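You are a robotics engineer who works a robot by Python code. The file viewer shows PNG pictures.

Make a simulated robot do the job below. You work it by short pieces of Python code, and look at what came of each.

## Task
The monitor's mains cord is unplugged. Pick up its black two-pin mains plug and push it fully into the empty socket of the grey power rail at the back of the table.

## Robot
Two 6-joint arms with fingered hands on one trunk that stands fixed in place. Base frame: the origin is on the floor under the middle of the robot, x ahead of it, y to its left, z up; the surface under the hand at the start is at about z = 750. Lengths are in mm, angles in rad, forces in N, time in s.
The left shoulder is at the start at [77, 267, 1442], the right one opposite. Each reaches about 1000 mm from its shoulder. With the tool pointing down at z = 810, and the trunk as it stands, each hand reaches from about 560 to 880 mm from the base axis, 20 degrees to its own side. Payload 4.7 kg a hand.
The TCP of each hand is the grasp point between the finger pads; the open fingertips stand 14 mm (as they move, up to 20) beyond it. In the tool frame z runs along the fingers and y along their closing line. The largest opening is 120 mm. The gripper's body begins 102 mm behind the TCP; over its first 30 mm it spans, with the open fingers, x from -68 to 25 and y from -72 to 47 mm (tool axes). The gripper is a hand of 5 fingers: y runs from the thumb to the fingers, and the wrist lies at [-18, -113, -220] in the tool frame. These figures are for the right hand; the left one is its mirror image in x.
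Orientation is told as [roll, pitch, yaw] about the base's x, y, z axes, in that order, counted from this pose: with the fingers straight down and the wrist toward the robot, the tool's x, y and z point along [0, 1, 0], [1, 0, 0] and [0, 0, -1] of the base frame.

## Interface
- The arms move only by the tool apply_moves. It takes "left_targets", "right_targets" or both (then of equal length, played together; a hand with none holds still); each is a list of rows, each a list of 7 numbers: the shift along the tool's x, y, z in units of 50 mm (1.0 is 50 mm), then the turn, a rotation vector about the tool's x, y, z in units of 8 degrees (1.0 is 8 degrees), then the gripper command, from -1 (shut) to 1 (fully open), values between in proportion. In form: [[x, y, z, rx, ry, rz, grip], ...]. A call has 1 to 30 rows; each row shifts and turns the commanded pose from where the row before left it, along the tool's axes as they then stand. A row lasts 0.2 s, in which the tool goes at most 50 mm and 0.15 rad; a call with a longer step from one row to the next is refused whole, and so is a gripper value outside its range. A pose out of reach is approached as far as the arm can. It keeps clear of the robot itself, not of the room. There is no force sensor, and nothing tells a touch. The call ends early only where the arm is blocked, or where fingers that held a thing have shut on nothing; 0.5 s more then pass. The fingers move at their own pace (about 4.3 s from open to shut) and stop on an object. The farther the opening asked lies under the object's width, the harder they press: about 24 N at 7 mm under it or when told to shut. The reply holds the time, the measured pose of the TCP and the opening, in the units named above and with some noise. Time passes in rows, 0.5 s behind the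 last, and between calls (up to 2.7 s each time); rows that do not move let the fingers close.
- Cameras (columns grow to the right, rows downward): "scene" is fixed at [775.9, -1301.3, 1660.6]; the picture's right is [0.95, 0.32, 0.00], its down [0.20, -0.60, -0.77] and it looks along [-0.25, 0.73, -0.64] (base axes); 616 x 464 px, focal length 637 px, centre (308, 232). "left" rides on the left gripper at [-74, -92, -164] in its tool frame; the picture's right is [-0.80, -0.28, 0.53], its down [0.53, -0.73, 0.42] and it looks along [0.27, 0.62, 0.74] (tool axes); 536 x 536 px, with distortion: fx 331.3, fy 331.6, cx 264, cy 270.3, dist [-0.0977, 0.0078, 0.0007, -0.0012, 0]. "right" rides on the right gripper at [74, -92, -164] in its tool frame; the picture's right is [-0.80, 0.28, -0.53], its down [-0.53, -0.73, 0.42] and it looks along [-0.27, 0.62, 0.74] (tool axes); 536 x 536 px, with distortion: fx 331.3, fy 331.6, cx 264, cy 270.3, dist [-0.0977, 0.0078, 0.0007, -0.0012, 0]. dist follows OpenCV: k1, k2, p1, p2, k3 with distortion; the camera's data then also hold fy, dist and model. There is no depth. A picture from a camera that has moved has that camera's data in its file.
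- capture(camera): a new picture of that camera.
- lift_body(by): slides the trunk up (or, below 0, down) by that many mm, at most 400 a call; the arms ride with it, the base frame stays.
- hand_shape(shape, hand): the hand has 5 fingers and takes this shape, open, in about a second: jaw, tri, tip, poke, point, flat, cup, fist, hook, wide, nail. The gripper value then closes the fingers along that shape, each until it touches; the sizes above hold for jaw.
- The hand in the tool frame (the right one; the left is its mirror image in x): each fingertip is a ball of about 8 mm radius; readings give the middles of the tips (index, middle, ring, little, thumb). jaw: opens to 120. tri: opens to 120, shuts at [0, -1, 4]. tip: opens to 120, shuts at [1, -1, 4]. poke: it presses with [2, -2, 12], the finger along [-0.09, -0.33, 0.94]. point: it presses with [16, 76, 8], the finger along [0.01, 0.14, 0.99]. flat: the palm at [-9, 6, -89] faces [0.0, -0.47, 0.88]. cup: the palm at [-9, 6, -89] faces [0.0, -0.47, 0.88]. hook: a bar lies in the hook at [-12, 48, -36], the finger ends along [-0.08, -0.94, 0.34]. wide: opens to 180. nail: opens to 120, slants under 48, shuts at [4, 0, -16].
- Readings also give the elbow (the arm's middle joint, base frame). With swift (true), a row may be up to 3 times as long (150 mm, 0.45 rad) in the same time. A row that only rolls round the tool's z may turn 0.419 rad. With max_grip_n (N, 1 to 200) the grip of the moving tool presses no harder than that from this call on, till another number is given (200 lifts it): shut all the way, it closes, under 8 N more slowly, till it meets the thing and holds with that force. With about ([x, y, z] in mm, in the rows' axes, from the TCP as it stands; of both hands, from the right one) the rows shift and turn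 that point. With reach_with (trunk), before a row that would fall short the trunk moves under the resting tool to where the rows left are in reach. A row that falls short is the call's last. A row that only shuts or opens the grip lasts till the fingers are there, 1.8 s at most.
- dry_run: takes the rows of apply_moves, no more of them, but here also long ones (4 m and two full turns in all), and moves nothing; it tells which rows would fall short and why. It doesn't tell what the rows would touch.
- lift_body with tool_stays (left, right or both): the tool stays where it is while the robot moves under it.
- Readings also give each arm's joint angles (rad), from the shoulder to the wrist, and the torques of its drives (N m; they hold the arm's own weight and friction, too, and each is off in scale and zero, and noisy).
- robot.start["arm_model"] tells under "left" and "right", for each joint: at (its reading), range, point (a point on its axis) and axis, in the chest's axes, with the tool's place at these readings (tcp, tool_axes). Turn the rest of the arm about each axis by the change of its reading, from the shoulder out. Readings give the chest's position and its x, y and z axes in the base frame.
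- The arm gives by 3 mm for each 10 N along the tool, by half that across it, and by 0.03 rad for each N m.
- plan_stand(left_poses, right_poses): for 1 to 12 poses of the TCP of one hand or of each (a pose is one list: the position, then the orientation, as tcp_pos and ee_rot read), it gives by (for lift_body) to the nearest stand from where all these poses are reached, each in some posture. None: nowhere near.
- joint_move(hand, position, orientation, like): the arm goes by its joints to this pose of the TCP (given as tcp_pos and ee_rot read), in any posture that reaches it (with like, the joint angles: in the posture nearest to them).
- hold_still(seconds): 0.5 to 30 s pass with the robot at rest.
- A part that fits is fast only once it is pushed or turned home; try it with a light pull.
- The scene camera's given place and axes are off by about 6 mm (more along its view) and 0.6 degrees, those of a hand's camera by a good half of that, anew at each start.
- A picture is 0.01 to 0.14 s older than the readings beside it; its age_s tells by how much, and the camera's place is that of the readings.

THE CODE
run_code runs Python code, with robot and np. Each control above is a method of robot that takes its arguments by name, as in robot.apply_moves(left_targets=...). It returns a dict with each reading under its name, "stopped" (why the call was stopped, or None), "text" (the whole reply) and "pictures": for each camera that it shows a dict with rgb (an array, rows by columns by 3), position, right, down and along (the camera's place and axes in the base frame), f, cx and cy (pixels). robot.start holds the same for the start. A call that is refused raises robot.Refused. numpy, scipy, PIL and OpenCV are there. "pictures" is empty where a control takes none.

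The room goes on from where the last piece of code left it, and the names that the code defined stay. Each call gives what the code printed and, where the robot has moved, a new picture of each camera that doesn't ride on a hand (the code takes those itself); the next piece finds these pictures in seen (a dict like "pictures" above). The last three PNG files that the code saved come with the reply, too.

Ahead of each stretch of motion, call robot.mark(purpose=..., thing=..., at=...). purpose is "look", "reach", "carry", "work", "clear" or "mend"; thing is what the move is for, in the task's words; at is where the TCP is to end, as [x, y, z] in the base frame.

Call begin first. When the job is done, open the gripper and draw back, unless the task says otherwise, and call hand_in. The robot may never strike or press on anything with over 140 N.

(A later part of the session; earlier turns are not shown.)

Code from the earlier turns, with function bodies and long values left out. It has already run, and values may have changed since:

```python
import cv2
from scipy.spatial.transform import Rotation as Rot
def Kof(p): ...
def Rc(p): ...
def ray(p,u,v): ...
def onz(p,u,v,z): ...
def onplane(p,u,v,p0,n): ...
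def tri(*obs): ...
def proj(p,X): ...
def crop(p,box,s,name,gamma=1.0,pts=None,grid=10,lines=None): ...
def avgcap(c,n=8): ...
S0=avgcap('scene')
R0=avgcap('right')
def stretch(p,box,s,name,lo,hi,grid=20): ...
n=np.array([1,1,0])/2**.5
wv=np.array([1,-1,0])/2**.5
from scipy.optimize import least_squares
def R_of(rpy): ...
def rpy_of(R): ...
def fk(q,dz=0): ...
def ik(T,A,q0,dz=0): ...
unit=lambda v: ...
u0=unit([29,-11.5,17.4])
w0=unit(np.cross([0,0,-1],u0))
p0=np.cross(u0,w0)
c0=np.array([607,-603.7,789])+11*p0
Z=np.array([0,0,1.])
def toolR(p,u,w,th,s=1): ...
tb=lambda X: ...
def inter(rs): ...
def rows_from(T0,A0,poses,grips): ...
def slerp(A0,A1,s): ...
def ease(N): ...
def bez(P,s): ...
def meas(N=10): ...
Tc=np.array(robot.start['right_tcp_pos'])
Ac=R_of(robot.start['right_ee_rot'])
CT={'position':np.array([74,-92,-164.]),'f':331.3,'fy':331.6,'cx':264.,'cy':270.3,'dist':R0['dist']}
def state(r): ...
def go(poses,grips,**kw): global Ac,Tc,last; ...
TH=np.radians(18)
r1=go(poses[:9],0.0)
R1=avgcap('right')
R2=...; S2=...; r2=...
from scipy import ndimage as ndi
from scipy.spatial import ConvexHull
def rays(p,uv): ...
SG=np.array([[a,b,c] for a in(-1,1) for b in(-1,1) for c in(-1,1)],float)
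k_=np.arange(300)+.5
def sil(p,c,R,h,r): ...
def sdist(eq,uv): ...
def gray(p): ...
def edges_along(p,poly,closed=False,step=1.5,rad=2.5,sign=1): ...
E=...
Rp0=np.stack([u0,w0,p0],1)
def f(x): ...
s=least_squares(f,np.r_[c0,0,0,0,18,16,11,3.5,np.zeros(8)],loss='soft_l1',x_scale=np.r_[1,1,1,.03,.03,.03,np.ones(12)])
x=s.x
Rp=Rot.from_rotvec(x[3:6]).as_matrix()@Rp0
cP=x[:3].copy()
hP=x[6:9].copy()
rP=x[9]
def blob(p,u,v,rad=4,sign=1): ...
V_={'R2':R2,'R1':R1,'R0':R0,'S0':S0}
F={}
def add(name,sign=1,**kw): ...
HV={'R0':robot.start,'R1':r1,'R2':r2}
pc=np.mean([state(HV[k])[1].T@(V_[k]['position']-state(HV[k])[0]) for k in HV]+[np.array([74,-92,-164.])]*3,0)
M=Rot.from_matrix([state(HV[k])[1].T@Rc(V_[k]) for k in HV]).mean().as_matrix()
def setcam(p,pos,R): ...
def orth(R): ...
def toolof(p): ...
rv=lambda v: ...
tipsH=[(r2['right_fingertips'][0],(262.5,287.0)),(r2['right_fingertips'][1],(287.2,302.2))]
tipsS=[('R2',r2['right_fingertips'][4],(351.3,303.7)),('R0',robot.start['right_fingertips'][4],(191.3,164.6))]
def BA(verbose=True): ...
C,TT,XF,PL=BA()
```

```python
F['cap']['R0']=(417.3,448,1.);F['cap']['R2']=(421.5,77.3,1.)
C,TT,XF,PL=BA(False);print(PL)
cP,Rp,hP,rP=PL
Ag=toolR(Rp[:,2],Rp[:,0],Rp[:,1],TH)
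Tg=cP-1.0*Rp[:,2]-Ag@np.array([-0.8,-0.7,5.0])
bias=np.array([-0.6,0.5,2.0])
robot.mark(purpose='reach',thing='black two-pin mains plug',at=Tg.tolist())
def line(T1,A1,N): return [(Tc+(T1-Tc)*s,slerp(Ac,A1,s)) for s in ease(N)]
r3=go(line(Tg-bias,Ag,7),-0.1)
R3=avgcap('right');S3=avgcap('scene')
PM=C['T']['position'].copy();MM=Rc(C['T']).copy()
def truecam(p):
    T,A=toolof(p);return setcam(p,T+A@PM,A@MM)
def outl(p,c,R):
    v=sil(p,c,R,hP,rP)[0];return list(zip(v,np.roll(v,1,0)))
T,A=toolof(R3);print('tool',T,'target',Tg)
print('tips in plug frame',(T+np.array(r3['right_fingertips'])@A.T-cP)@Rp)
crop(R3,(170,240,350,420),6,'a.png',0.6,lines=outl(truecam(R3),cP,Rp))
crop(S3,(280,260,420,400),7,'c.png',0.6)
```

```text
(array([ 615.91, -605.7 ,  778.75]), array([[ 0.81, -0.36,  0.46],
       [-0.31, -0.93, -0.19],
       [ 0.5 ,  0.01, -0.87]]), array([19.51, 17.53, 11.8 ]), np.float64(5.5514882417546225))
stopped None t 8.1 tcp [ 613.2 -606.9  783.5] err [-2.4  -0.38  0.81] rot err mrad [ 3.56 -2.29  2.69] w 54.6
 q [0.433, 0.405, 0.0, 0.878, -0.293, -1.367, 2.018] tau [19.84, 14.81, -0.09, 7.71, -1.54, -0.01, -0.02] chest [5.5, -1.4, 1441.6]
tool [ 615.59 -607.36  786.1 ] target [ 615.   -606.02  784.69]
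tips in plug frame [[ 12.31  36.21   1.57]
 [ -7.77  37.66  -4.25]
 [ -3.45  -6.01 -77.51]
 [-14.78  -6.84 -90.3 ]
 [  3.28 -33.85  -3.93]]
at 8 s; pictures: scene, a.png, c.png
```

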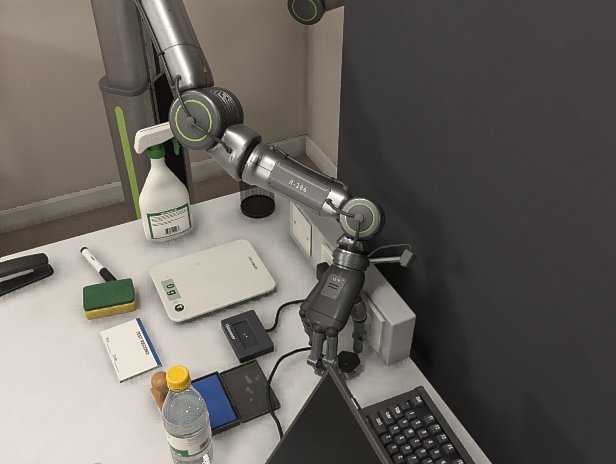

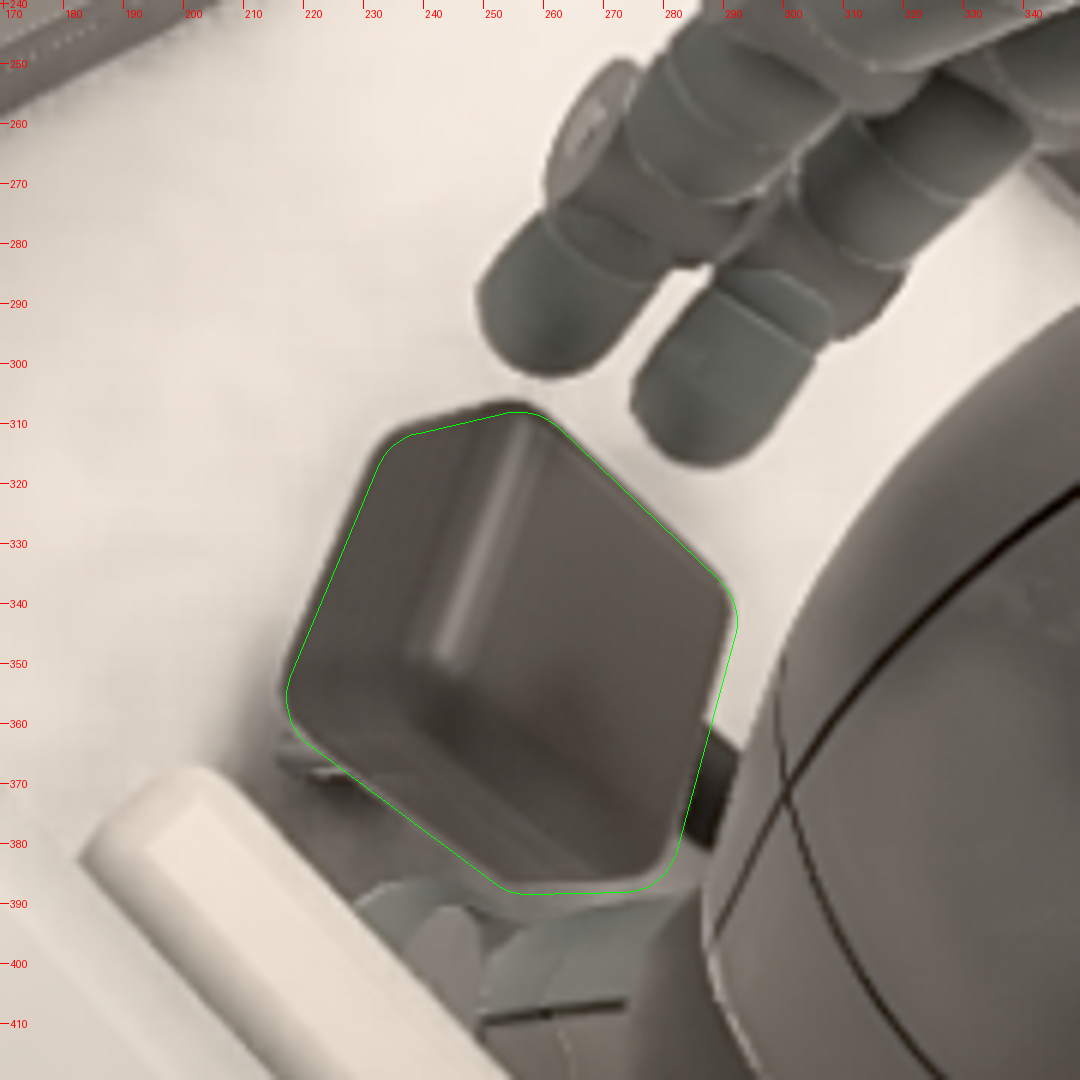

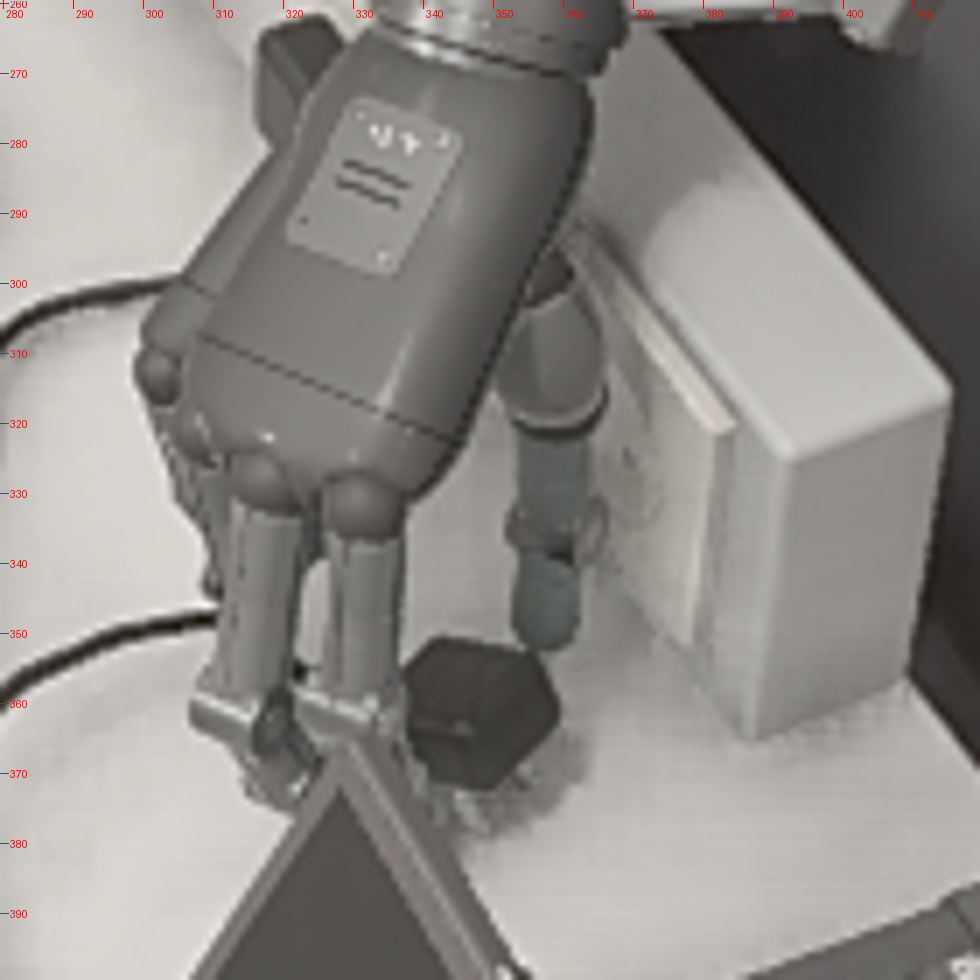

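```python
CTt=setcam(R0,PM,MM)
def fitplug(p,c,R,keep,sig=(2,30),rad=3,extra=None):
    for it in range(2):
        v=sil(CTt,c if it==0 else c1,R if it==0 else R1_,hP,rP)[0]
        # resample hull
        vv=np.r_[v,v[:1]];L=np.r_[0,np.cumsum(np.linalg.norm(np.diff(vv,axis=0),axis=1))]
        t=np.arange(0,L[-1],2.);poly=np.c_[np.interp(t,L,vv[:,0]),np.interp(t,L,vv[:,1])]
        e=edges_along(p,poly,step=1.9,rad=rad if it==0 else 2);e=np.array([x for x in e if keep(*x)])
        def f(x):
            cc,RR=c+x[:3],rv(x[3:]/1e3)@R
            return np.r_[sdist(sil(CTt,cc,RR,hP,rP)[1],e)/.5,x[:3]/sig[0],x[3:]/sig[1],[] if extra is None else extra(cc,RR)]
        s=least_squares(f,np.zeros(6),loss='soft_l1');c1,R1_=c+s.x[:3],rv(s.x[3:]/1e3)@R
    print('fit d',s.x,'rms',np.std(s.fun[:len(e)])*.5,len(e))
    return c1,R1_,e
c3,Rr3,e3=fitplug(R3,A.T@(cP-T),A.T@Rp,lambda u,v:v<357 or (v>381 and u>255),sig=(2,10))
print((np.array(r3['right_fingertips'])-c3)@Rr3)
```

```text
fit d [ 1.37  0.42 -0.68 -1.07 -7.6  -2.49] rms 0.13417806573912608 83
[[ 10.71  35.82   1.72]
 [ -9.42  37.22  -3.95]
 [ -5.53  -6.43 -77.25]
 [-16.96  -7.29 -89.95]
 [  1.83 -34.27  -3.73]]
at 8 s; pictures: none, as the robot has not moved
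```

```python
G=-0.62
r4=go([(Tc,Ac)],G)
R4=avgcap('right');S4=avgcap('scene')
print(r4['right_fingertips']);print((np.array(r4['right_fingertips'])-c3)@Rr3)
crop(R4,(170,240,350,420),6,'a.png',0.6,lines=outl(CTt,c3,Rr3))
crop(S4,(280,260,420,400),7,'c.png',0.6)
```

```text
stopped None t 9.7 tcp [ 613.3 -606.8  783.7] err [-2.3  -0.28  1.01] rot err mrad [ 3.56 -2.29  2.69] w 29.5
 q [0.433, 0.405, 0.0, 0.878, -0.295, -1.367, 2.018] tau [20.06, 14.8, -0.34, 7.19, -1.45, -0.1, -0.01] chest [5.6, -1.3, 1441.6]
[[9.5, 22.6, 5.4], [-10.9, 23.2, 4.2], [-29.3, -8.1, -74.3], [-43.3, -8.4, -80.8], [-0.1, -24.7, 2.8]]
[[  9.75  23.92   2.09]
 [ -9.36  24.52  -5.15]
 [ -3.41  -6.39 -85.71]
 [-14.83  -6.65 -96.09]
 [  1.44 -23.37  -3.48]]
at 10 s; pictures: scene, a.png, c.png
```

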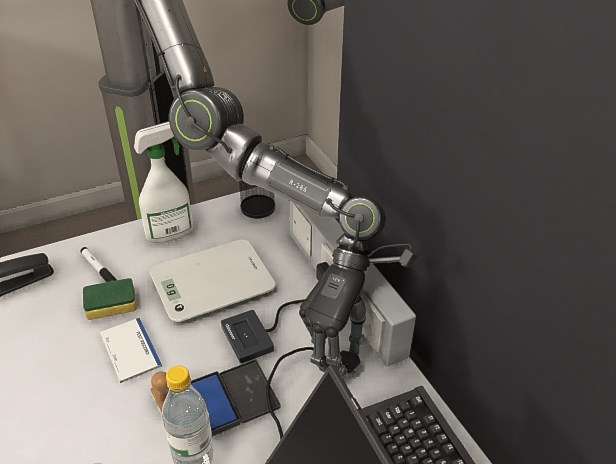

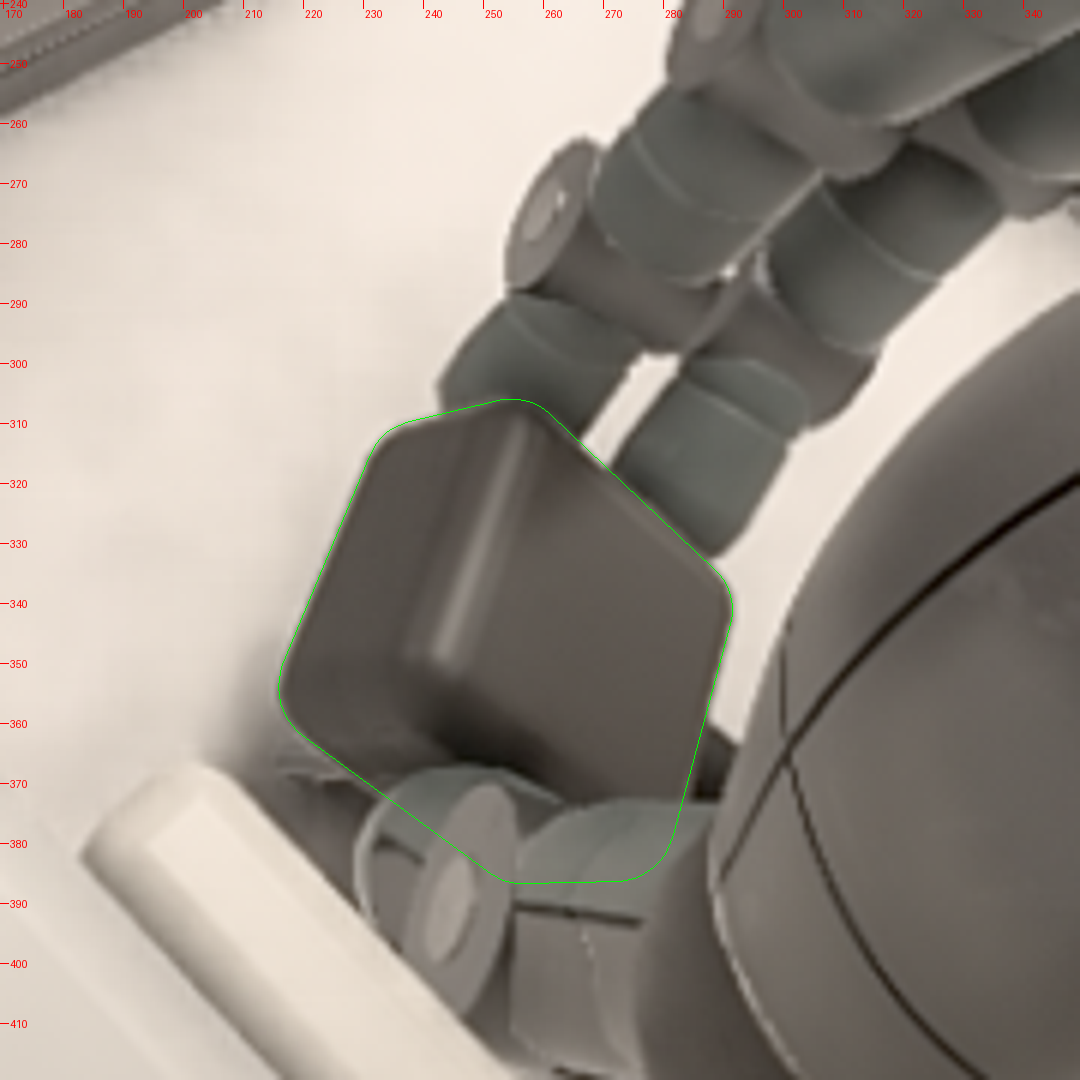

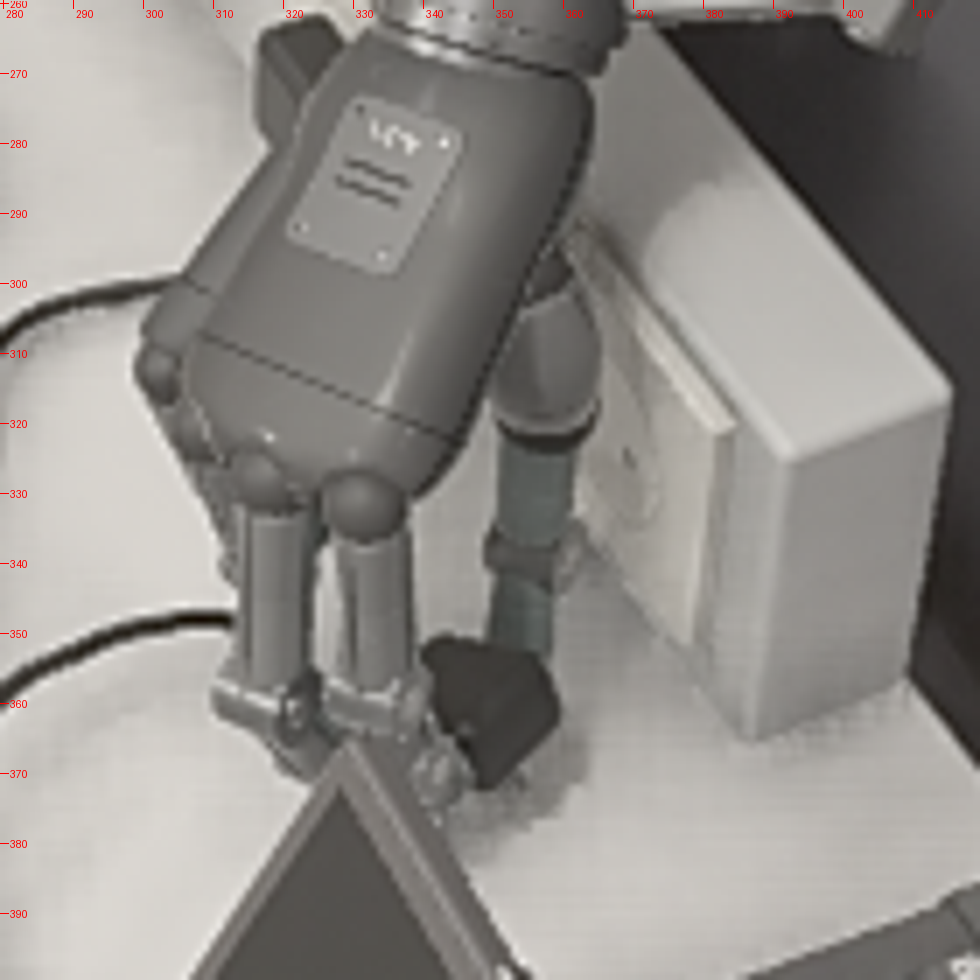

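```python
SC=C['S0']
def scam(p): return setcam(p,SC['position'],Rc(SC))
# rail's back top edge against the dark wall
for nm,p,poly in [('S',SC,[(340,220),(412,311)]),('R0',C['R0'],[(5,219),(120,213),(240,208.5)]),('R1',C['R1'],[(2,332),(64,243)])]:
    e=edges_along(p,poly,sign=-1,rad=4);X=np.array([onz(p,*x,862) for x in e]);a=np.polyfit(X@wv,X@n,1);print(nm,len(e),np.degrees(a[0]),np.polyval(a,830),np.std(X@n-np.polyval(a,X@wv)))
sock=(XF['hL']+XF['hR'])/2;print(sock,tb(sock))
keep=lambda u,v:(u<238 and v<357) or (u>284 and 335<v<357) or (265.5<u<270.5 and v<325)
c4,Rr4,e4=fitplug(R4,c3,Rr3,keep,sig=(1,15))
Rs=np.stack([Z,wv,n],1)
def tool_for(cw,Rw,c,R): A=Rw@R.T;return cw-A@c,A
Ti,Ai=tool_for(sock-n*(hP[2]+19+18),Rs,c4,Rr4)
print(Ti,rpy_of(Ai),np.degrees(Rot.from_matrix(Ai@Ac.T).magnitude()))
qn=np.array(r4['right_joint angles'])
hp=np.array([[0,-55,-70],[20,-45,-80],[0,-38,0],[0,-72,-130],[-68,40,-60],[-68,-30,-130],[0,60,-40]])
for dz in [0,-100]:
  q=qn
  for s in np.linspace(0,1,13):
    T=bez([Tc,Tc+[-8,-8,50],Ti-n*25,Ti],s);A=slerp(Ac,Ai,s)
    q,e=ik(T,A,q,dz);pts=fk(q,dz)[2];H=T+hp@A.T
    print(dz,tb(T),q,round(e,1),tb(pts[3]),tb(pts[5]),'maxn',(H@n)[H[:,2]<880].max().round(),'minz',H[:,2].min().round(),'maxw',(H@wv).max().round())
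  print(ik(Ti+37*n,Ai,q,dz))
print('spray',tb(np.array([119,-346,1030])),'bottle',tb(XF['cap']))
```

```text
S 77 -0.038609662580847345 127.3356065267862 0.09970612284533023
R0 157 0.07289933386102772 126.90539887044525 0.19138548243099365
R1 64 -4.5245251985635715 128.4312440139763 1.8778874054918855
[ 633.48 -539.07  818.92] [ 67. 829. 819.]
fit d [ 0.11 -0.38 -0.39  3.55 -8.43 -2.97] rms 0.14777205755940848 43
[ 596.16 -578.8   820.99] [ 1.28  0.   -0.78] 87.9685953991405
0 [  6. 864. 783.] [ 0.46  0.4   0.    0.82 -0.3  -1.34  2.03] 0.0 [ -84.  504. 1105.] [ 87. 760. 993.] maxn 52.0 minz 782.0 maxw 881.0
0 [  4. 864. 794.] [ 0.35  0.43  0.    1.02 -0.25 -1.3   1.98] 0.0 [-126.  485. 1088.] [  58.  743. 1004.] maxn 40.0 minz 795.0 maxw 883.0
0 [  1. 862. 803.] [ 0.26  0.45  0.    1.15 -0.19 -1.23  1.95] 0.0 [-163.  470. 1080.] [  28.  727. 1010.] maxn 33.0 minz 806.0 maxw 885.0
0 [ -1. 859. 810.] [ 0.19  0.48  0.    1.24 -0.13 -1.12  1.93] 0.0 [-196.  456. 1075.] [  -3.  713. 1011.] maxn 28.0 minz 814.0 maxw 886.0
0 [ -3. 856. 815.] [ 0.12  0.51  0.    1.3  -0.07 -0.98  1.9 ] 0.0 [-225.  444. 1074.] [ -33.  701. 1007.] maxn 24.0 minz 820.0 maxw 886.0
0 [ -4. 852. 818.] [ 0.06  0.53  0.    1.33 -0.01 -0.83  1.88] 0.0 [-250.  434. 1076.] [-63. 692. 999.] maxn 20.0 minz 820.0 maxw 886.0
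0 [ -4. 847. 821.] [ 0.02  0.55  0.    1.32  0.06 -0.66  1.83] 0.0 [-269.  426. 1078.] [-91. 685. 987.] maxn 16.0 minz 813.0 maxw 886.0
0 [ -4. 843. 822.] [-0.01  0.57  0.    1.28  0.16 -0.47  1.75] 0.0 [-283.  420. 1081.] [-118.  682.  973.] maxn 13.0 minz 806.0 maxw 886.0
0 [ -3. 839. 822.] [-0.03  0.58  0.    1.21  0.4  -0.28  1.52] 0.0 [-290.  419. 1083.] [-142.  682.  955.] maxn 11.0 minz 798.0 maxw 886.0
0 [ -1. 836. 822.] [-0.02  0.58  0.    1.12  1.28 -0.15  0.63] 0.0 [-289.  422. 1084.] [-163.  685.  935.] maxn 10.0 minz 791.0 maxw 886.0
0 [  2. 833. 822.] [ 0.01  0.59  0.    0.98  2.38 -0.26 -0.48] 0.0 [-280.  431. 1085.] [-180.  692.  914.] maxn 9.0 minz 784.0 maxw 887.0
0 [  7. 831. 821.] [ 0.07  0.58  0.    0.79  2.66 -0.49 -0.79] 0.0 [-259.  449. 1087.] [-194.  703.  891.] maxn 10.0 minz 778.0 maxw 889.0
0 [ 12. 831. 821.] [ 0.2   0.57  0.    0.47  2.75 -0.81 -0.94] 0.0 [-216.  483. 1097.] [-204.  718.  868.] maxn 12.0 minz 773.0 maxw 891.0
(array([ 0.22,  0.54,  0.  ,  0.51,  2.73, -0.74, -0.94]), np.float64(5.777418004829528e-13))
-100 [  6. 864. 783.] [ 0.4   0.47  0.    1.2  -0.23 -1.65  1.91] 0.0 [-122.  508. 1005.] [ 87. 760. 993.] maxn 52.0 minz 782.0 maxw 881.0
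-100 [  4. 864. 794.] [ 0.32  0.51  0.    1.34 -0.16 -1.59  1.89] 0.0 [-159.  497.  998.] [  58.  743. 1004.] maxn 40.0 minz 795.0 maxw 883.0
-100 [  1. 862. 803.] [ 0.24  0.54  0.    1.45 -0.09 -1.5   1.89] 0.0 [-194.  487.  995.] [  28.  727. 1010.] maxn 33.0 minz 806.0 maxw 885.0
-100 [ -1. 859. 810.] [ 0.17  0.58  0.    1.53 -0.02 -1.39  1.89] 0.0 [-228.  476.  995.] [  -3.  713. 1011.] maxn 28.0 minz 814.0 maxw 886.0
-100 [ -3. 856. 815.] [ 0.1   0.62  0.    1.59  0.04 -1.25  1.89] 0.0 [-260.  465.  998.] [ -33.  701. 1007.] maxn 24.0 minz 820.0 maxw 886.0
-100 [ -4. 852. 818.] [ 0.03  0.65  0.    1.61  0.1  -1.09  1.89] 0.0 [-289.  455. 1003.] [-63. 692. 999.] maxn 20.0 minz 820.0 maxw 886.0
-100 [ -4. 847. 821.] [-0.02  0.68  0.    1.62  0.16 -0.91  1.87] 0.0 [-313.  445. 1008.] [-91. 685. 987.] maxn 16.0 minz 813.0 maxw 886.0
-100 [ -4. 843. 822.] [-0.07  0.7   0.    1.59  0.22 -0.72  1.84] 0.0 [-331.  436. 1013.] [-118.  682.  973.] maxn 13.0 minz 806.0 maxw 886.0
-100 [ -3. 839. 822.] [-0.1   0.71  0.    1.54  0.32 -0.53  1.75] 0.0 [-342.  430. 1016.] [-142.  682.  955.] maxn 11.0 minz 798.0 maxw 886.0
-100 [ -1. 836. 822.] [-0.11  0.71  0.    1.47  0.53 -0.34  1.54] 0.0 [-347.  427. 1017.] [-163.  685.  935.] maxn 10.0 minz 791.0 maxw 886.0
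-100 [  2. 833. 822.] [-0.1   0.71  0.    1.38  1.18 -0.2   0.87] 0.0 [-344.  428. 1016.] [-180.  692.  914.] maxn 9.0 minz 784.0 maxw 887.0
-100 [  7. 831. 821.] [-0.08  0.7   0.    1.26  2.2  -0.25 -0.16] 0.0 [-335.  433. 1013.] [-194.  703.  891.] maxn 10.0 minz 778.0 maxw 889.0
-100 [ 12. 831. 821.] [-0.03  0.69  0.    1.11  2.58 -0.44 -0.57] 0.0 [-317.  445. 1010.] [-204.  718.  868.] maxn 12.0 minz 773.0 maxw 891.0
(array([ 0.01,  0.65,  0.  ,  1.13,  2.47, -0.39, -0.5 ]), np.float64(7.72473729444283e-13))
spray [-161.  329. 1030.] bottle [-288.  910.  966.]
at 10 s; pictures: none, as the robot has not moved
```

```python
e0=rpy_of(Ac);e1=rpy_of(Ai);print(e0,e1)
def path(k,N):
    out=[]
    for s in ease(N):
        T=bez([Tc,Tc+[-8,-8,55],Ti-n*15,Ti],s)
        sr=s+k*s*(1-s);sy=s-k*s*(1-s)
        out.append((T,R_of([e0[0]+(e1[0]-e0[0])*sr,e0[1]+(e1[1]-e0[1])*s,e0[2]+(e1[2]-e0[2])*sy])))
    return out
for k in [-.8,0,.8]:
    q=qn;Q=[];mx=[]
    for T,A in path(k,20):
        q,e=ik(T,A,q);Q.append(q);H=T+hp@A.T;mx.append([(H@n)[H[:,2]<880].max(),H[:,2].min(),(H@wv).max(),e])
    Q=np.array(Q);print(k,'\n',Q[:,3],'\n',Q[:,4],'\n',Q[:,5],np.max(mx,0),np.min(mx,0))
    ps=path(k,20);ps+=[(Ti+20*n,Ai),(Ti+45*n,Ai)]
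    print(robot.dry_run(right_targets=rows_from(Tc,Ac,ps,G))['text'])
ps=path(.8,20)
for d in [(0.04,0,0),(-0.04,0,0),(0,0,.04),(0,0,-.04)]: ps.append((Ti+10*n,R_of(e1+d)))
ps.append((Ti-30*n,Ai))
print(robot.dry_run(right_targets=rows_from(Tc,Ac,ps,G))['text'])
```

```text
[ 0.21 -0.01 -1.94] [ 1.28  0.   -0.78]
-0.8 
 [0.87 0.97 1.07 1.15 1.21 1.26 1.3  1.32 1.33 1.33 1.31 1.28 1.24 1.18
 1.1  1.01 0.89 0.75 0.58 0.47] 
 [-0.3  -0.29 -0.27 -0.24 -0.2  -0.16 -0.11 -0.05  0.01  0.09  0.19  0.32
  0.52  0.87  1.46  2.05  2.41  2.61  2.71  2.75] 
 [-1.34 -1.32 -1.28 -1.22 -1.16 -1.09 -1.   -0.91 -0.81 -0.71 -0.59 -0.48
 -0.37 -0.27 -0.24 -0.28 -0.4  -0.56 -0.71 -0.81] [ 49.2  823.24 898.26   0.  ] [  7.82 773.24 883.19   0.  ]
every row is in reach
right fingertips at the last pose, as now bent (base frame): [[648.0, -558.0, 832.0], [643.0, -563.0, 812.0], [565.0, -598.0, 817.0], [557.0, -605.0, 806.0], [611.0, -528.0, 823.0]]
0 
 [0.88 0.98 1.08 1.16 1.23 1.28 1.31 1.33 1.34 1.33 1.31 1.28 1.23 1.17
 1.09 1.   0.89 0.74 0.58 0.47] 
 [-0.31 -0.31 -0.32 -0.32 -0.31 -0.3  -0.29 -0.28 -0.26 -0.24 -0.22 -0.18
 -0.11  0.15  2.13  2.62  2.71  2.74  2.75  2.75] 
 [-1.34 -1.32 -1.27 -1.21 -1.14 -1.06 -0.97 -0.86 -0.75 -0.63 -0.51 -0.38
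 -0.24 -0.11 -0.07 -0.21 -0.37 -0.55 -0.71 -0.81] [ 49.4  821.1  890.88   0.  ] [ 12.25 773.24 881.42   0.  ]
right hand would fall short: row 16, 17, 18, 19 (row 16: the arm can't take that pose from this posture; short by 3.0 mm and 0.087 rad; another posture of the arm reaches the last pose; with reach_with the robot looks for a place from which the rows are in reach)
right fingertips at the last pose, as now bent (base frame): [[648.0, -558.0, 832.0], [644.0, -563.0, 812.0], [565.0, -598.0, 817.0], [557.0, -605.0, 806.0], [611.0, -527.0, 823.0]]
0.8 
 [0.88 0.98 1.08 1.16 1.21 1.25 1.27 1.28 1.28 1.27 1.25 1.22 1.18 1.18
 1.18 1.18 0.87 0.73 0.58 0.47] 
 [-0.32 -0.34 -0.38 -0.42 -0.46 -0.51 -0.55 -0.6  -0.65 -0.71 -0.78 -0.9
 -1.09 -1.11 -1.1  -1.09 -0.1  -0.26 -0.35 -0.39] 
 [-1.34 -1.32 -1.27 -1.21 -1.14 -1.05 -0.96 -0.86 -0.75 -0.64 -0.53 -0.41
 -0.3  -0.21 -0.12 -0.03  0.38  0.55  0.71  0.81] [ 49.63 814.44 890.88  35.59] [ 12.26 773.24 865.16   0.  ]
right hand would fall short: row 14, 15, 16, 17, 18 (row 14: joint 6 at its end (1 is at the shoulder); short by 2.0 mm and 0.052 rad; another posture of the arm reaches the last pose; with reach_with the robot looks for a place from which the rows are in reach)
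right fingertips at the last pose, as now bent (base frame): [[649.0, -558.0, 832.0], [644.0, -563.0, 812.0], [565.0, -598.0, 817.0], [557.0, -604.0, 806.0], [611.0, -527.0, 823.0]]
right hand would fall short: row 14, 15, 16, 17, 18 (row 14: joint 6 at its end (1 is at the shoulder); short by 2.0 mm and 0.052 rad; another posture of the arm reaches the last pose; with reach_with the robot looks for a place from which the rows are in reach)
right fingertips at the last pose, as now bent (base frame): [[596.0, -611.0, 832.0], [591.0, -616.0, 812.0], [512.0, -651.0, 817.0], [504.0, -657.0, 806.0], [558.0, -580.0, 823.0]]
at 10 s; pictures: scene
```

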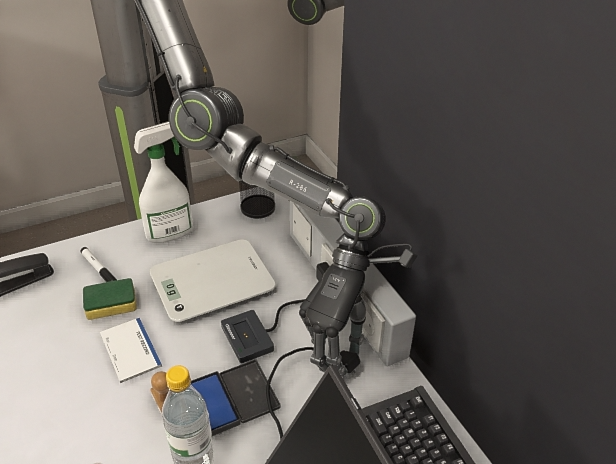

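```python
b=onz(SC,168,229,750);print(b,tb(b))
nk,e=inter([(b,Z),ray(SC,156,153)]);print('neck',nk,e)
tp,e=inter([(b,Z),ray(SC,155,126)]);print('top',tp,e)
noz=onz(SC,182,126,tp[2]-12);print('nozzle',noz,tb(noz));tail=onz(SC,134,140,tp[2]-15);print(tb(tail))
st=tri((SC,159.5,380.5),(C['R0'],280.5,500))[0];print('stamp',tb(st))
for k in [-1]:
    q=qn
    for T,A in path(k,20):
        q,e=ik(T,A,q);pts=fk(q)[2];print(q,tb(pts[3]),np.linalg.norm(pts[3]-noz).round(),np.linalg.norm(pts[3]-tp).round(),np.linalg.norm(pts[5]-st).round())
ps=path(-1,20)
for d in [(0.04,0,0),(-0.04,0,0),(0,0,.04),(0,0,-.04)]: ps.append((Ti+10*n,R_of(e1+d)))
ps.append((Ti-30*n+Z*20,Ai))
print(robot.dry_run(right_targets=rows_from(Tc,Ac,ps,G))['text'])
pts=fk(qn)[2]
crop(S4,(100,40,300,240),5,'a.png',0.7,pts=proj(SC,np.r_[pts[3:6],[r4['right_elbow'],noz,tp]]),grid=20)
print(r4['right_elbow'],pts[3])
```

```text
[ 128.39 -354.76  750.  ] [-160.  342.  750.]
neck [ 129.18 -354.23  951.33] [np.float64(0.953822847734598), np.float64(0.9538228477346798)]
top [ 132.03 -352.32 1013.55] [np.float64(4.381043596489471), np.float64(4.381043596489506)]
nozzle [ 175.17 -313.94 1001.55] [ -98.  346. 1002.]
[-198.  352.  999.]
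stamp [-299.  790.  813.]
[ 0.43  0.41  0.    0.87 -0.3  -1.34  1.98] [ -94.  499. 1100.] 182.0 190.0 424.0
[ 0.38  0.42  0.    0.97 -0.28 -1.32  1.89] [-113.  491. 1093.] 172.0 173.0 416.0
[ 0.33  0.43  0.    1.06 -0.26 -1.28  1.79] [-135.  482. 1086.] 164.0 158.0 405.0
[ 0.28  0.45  0.    1.14 -0.23 -1.23  1.71] [-157.  474. 1081.] 162.0 148.0 394.0
[ 0.23  0.47  0.    1.21 -0.18 -1.17  1.63] [-177.  466. 1079.] 163.0 142.0 382.0
[ 0.19  0.49  0.    1.26 -0.14 -1.09  1.57] [-197.  460. 1078.] 169.0 140.0 369.0
[ 0.15  0.51  0.    1.29 -0.08 -1.02  1.51] [-215.  455. 1078.] 177.0 143.0 355.0
[ 0.12  0.54  0.    1.32 -0.01 -0.93  1.46] [-233.  450. 1080.] 188.0 148.0 340.0
[ 0.09  0.56  0.    1.33  0.06 -0.83  1.4 ] [-249.  447. 1082.] 198.0 156.0 324.0
[ 0.06  0.58  0.    1.32  0.14 -0.73  1.34] [-263.  444. 1085.] 209.0 164.0 307.0
[ 0.04  0.6   0.    1.31  0.25 -0.62  1.27] [-274.  442. 1089.] 218.0 172.0 289.0
[ 0.02  0.61  0.    1.28  0.39 -0.51  1.16] [-283.  440. 1091.] 226.0 178.0 271.0
[ 0.01  0.62  0.    1.23  0.59 -0.41  0.99] [-289.  440. 1094.] 232.0 183.0 251.0
[ 0.01  0.63  0.    1.18  0.92 -0.32  0.7 ] [-291.  440. 1095.] 234.0 186.0 231.0
[ 0.01  0.63  0.    1.1   1.42 -0.28  0.24] [-290.  442. 1095.] 234.0 186.0 211.0
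[ 0.03  0.62  0.    1.01  1.96 -0.31 -0.26] [-284.  446. 1095.] 230.0 183.0 190.0
[ 0.06  0.61  0.    0.89  2.34 -0.41 -0.61] [-273.  451. 1094.] 224.0 179.0 170.0
[ 0.1   0.6   0.    0.75  2.58 -0.56 -0.8 ] [-255.  461. 1093.] 215.0 173.0 151.0
[ 0.16  0.58  0.    0.58  2.7  -0.71 -0.9 ] [-233.  473. 1094.] 207.0 171.0 137.0
[ 0.2   0.57  0.    0.47  2.75 -0.81 -0.94] [-216.  483. 1097.] 204.0 174.0 132.0
every row is in reach
right fingertips at the last pose, as now bent (base frame): [[596.0, -611.0, 852.0], [591.0, -616.0, 832.0], [512.0, -651.0, 837.0], [504.0, -658.0, 826.0], [558.0, -581.0, 843.0]]
[287.2, -418.8, 1099.7] [ 287.02 -418.97 1100.47]
at 10 s; pictures: scene, a.png
```

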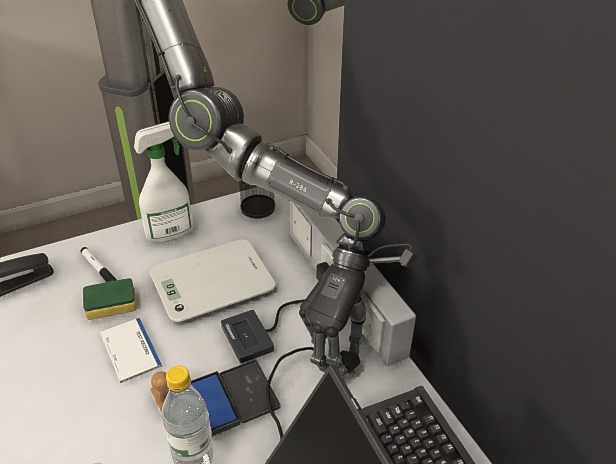

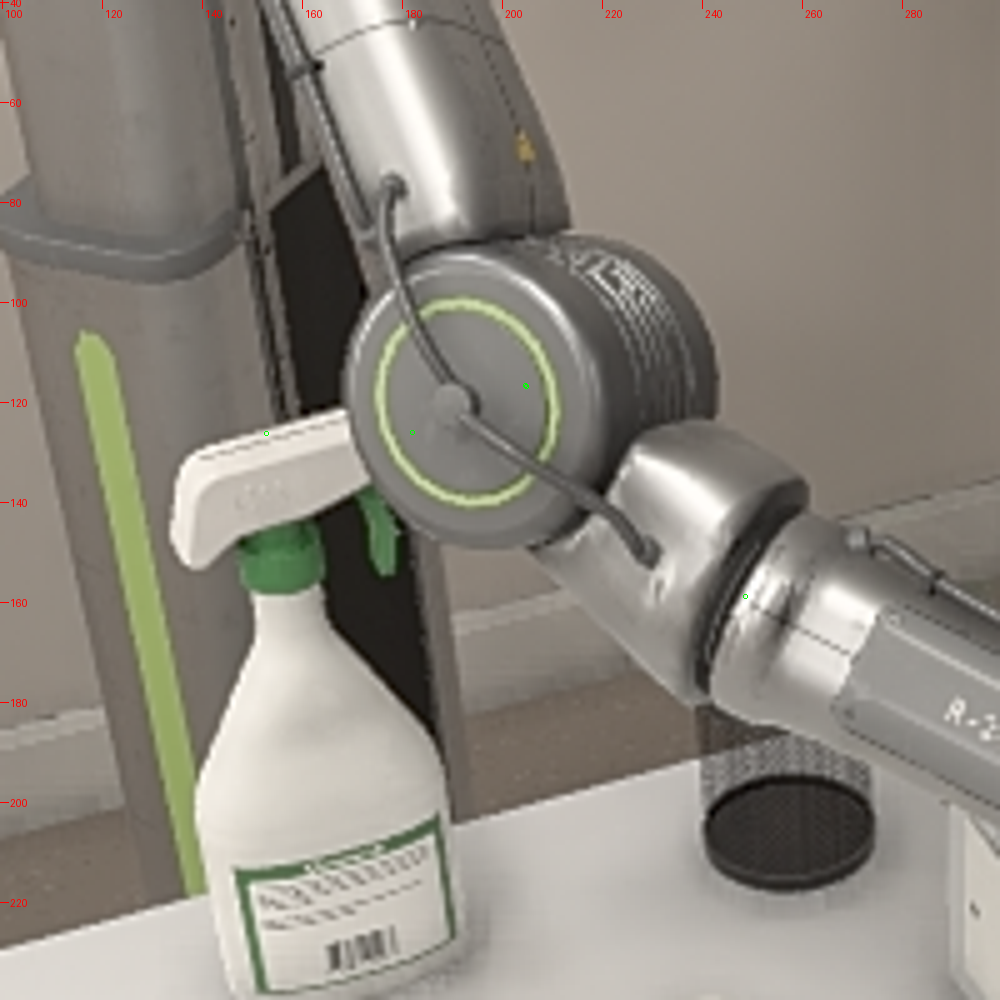

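```python
G=-0.75
robot.mark(purpose='carry',thing='black two-pin mains plug',at=Ti.tolist())
r5=go(path(-1,20),G)
R5=avgcap('right');S5=avgcap('scene')
print(r5['right_fingertips'])
crop(R5,(150,260,330,440),6,'a.png',0.6,lines=outl(CTt,c4,Rr4),pts=proj(truecam(R5),[XF['hL'],XF['hR']]))
crop(S5,(280,260,420,400),7,'c.png',0.6)
crop(R5,(0,0,536,536),2,'b.png',0.8,grid=50)
```

```text
stopped None t 15.5 tcp [ 597.2 -579.5  824.5] err [ 1.04 -0.7   3.51] rot err mrad [4.25 1.04 0.93] w 29.4
 q [0.164, 0.579, 0.0, 0.553, 2.745, -0.766, -0.915] tau [11.91, 19.66, -0.5, 5.8, 0.93, -1.22, -0.02] chest [3.6, -2.7, 1440.9]
[[10.1, 22.3, 4.8], [-10.9, 23.2, 4.2], [-29.9, -4.6, -78.1], [-44.4, -7.1, -84.2], [-0.1, -24.7, 2.8]]
at 15 s; pictures: scene, a.png, c.png, b.png
```

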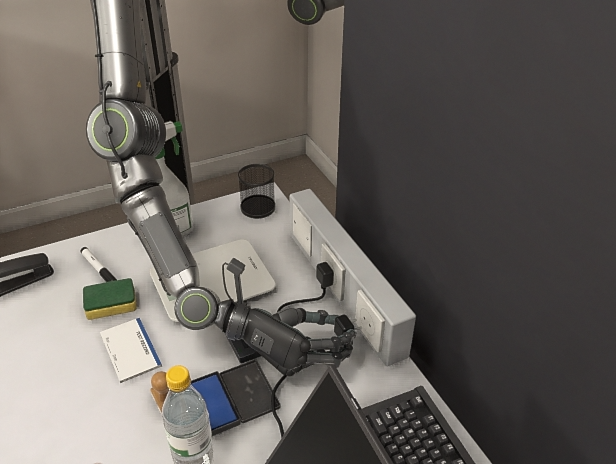

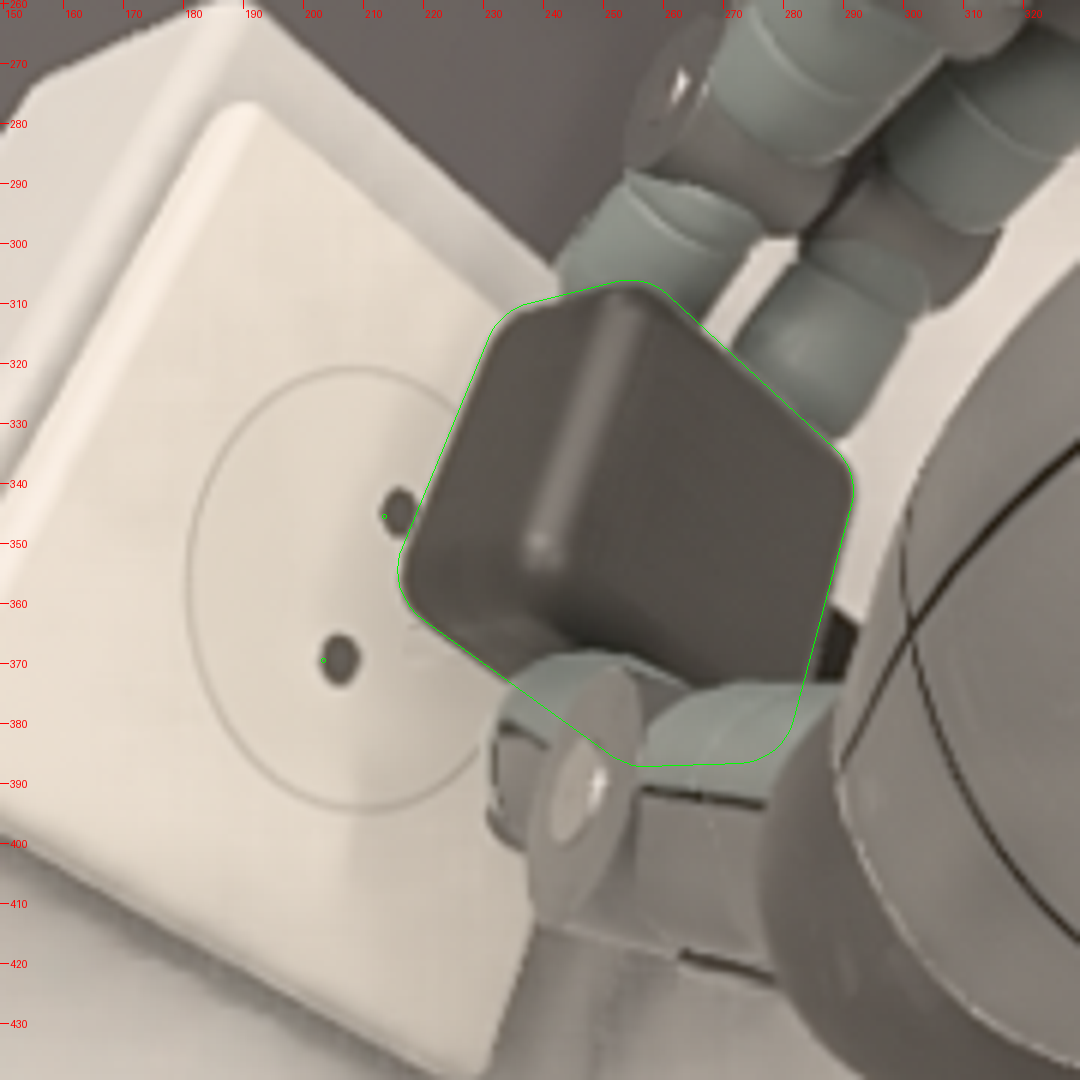

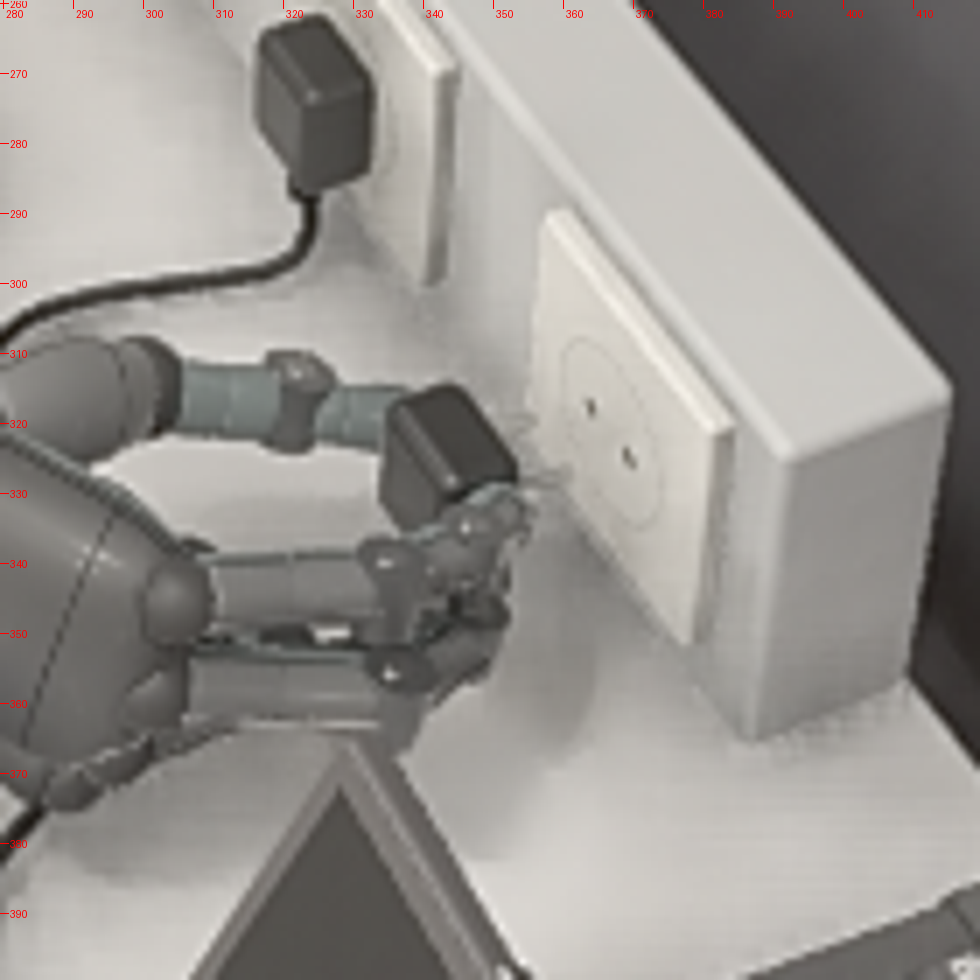

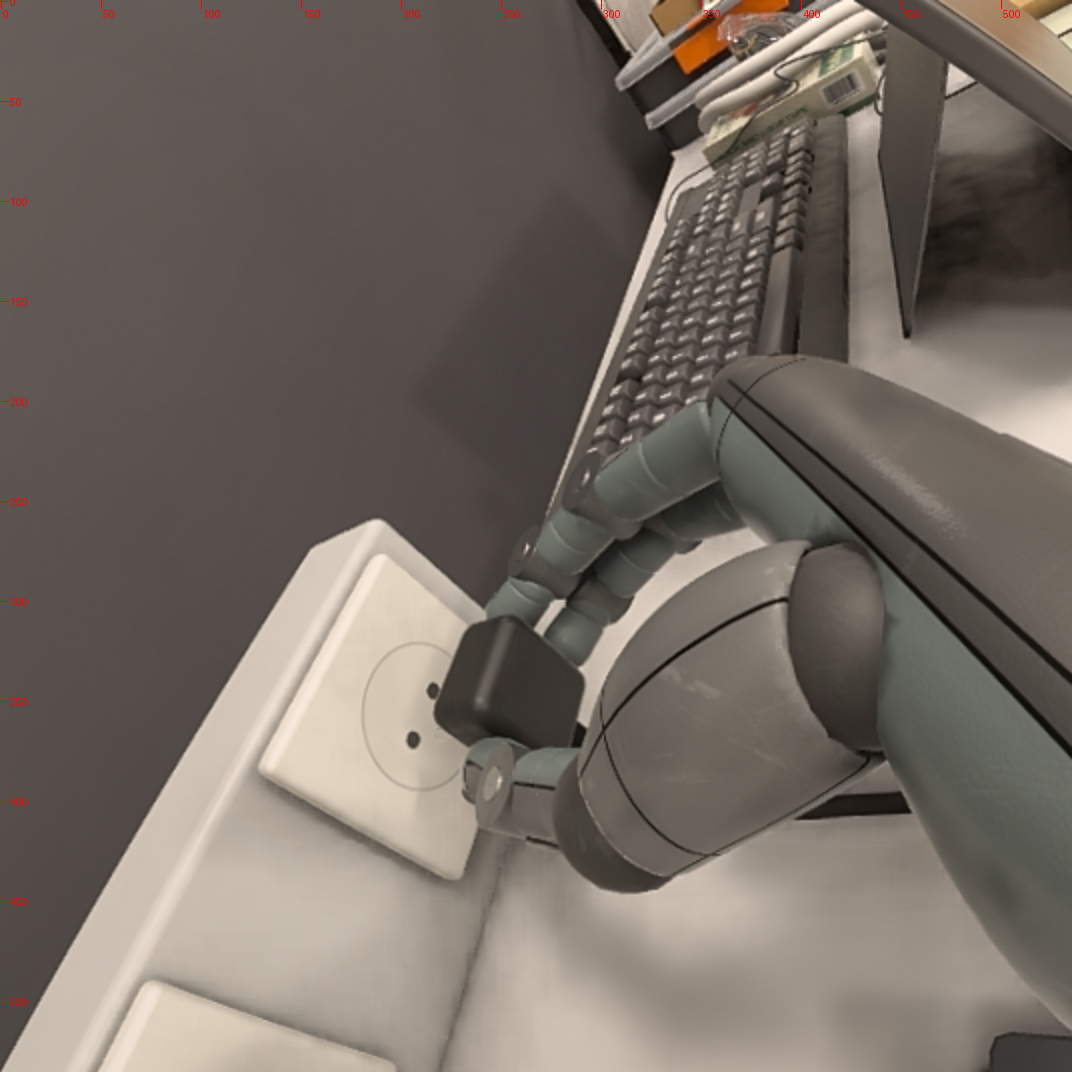

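```python
R5=avgcap('right',24);S5=avgcap('scene',24)
def st(p,box,s,name,lo,hi,**kw): crop(np.clip((p['rgb']-lo)/(hi-lo),0,1)*255,box,s,name,1.0,**kw)
pins=lambda c,R,L,du=0:np.array([c+R@[du,s*9.5,hP[2]+L] for s in(-1,1)])
print(R5['rgb'][366,212:230].mean(1))
st(R5,(195,335,245,385),20,'a.png',130,230,grid=5,pts=np.r_[proj(CTt,pins(c4,Rr4,19)),proj(CTt,pins(c4,Rr4,10))])
st(R3,(195,335,245,385),20,'b.png',10,130,grid=5,pts=np.r_[proj(CTt,pins(c3,Rr3,19)),proj(CTt,pins(c3,Rr3,10))])
T5,A5=toolof(R5)
st(S5,(328,305,378,345),20,'c.png',60,220,grid=5,pts=proj(SC,T5+pins(c4,Rr4,19)@A5.T),lines=outl(SC,T5+A5@c4,A5@Rr4))
```

```text
[160.49 159.24 157.72 156.81 156.46 152.24 150.03 149.58 149.76 151.65
 148.32 122.11  61.42  42.31  40.83  44.57  48.24  45.83]
at 15 s; pictures: a.png, b.png, c.png
```

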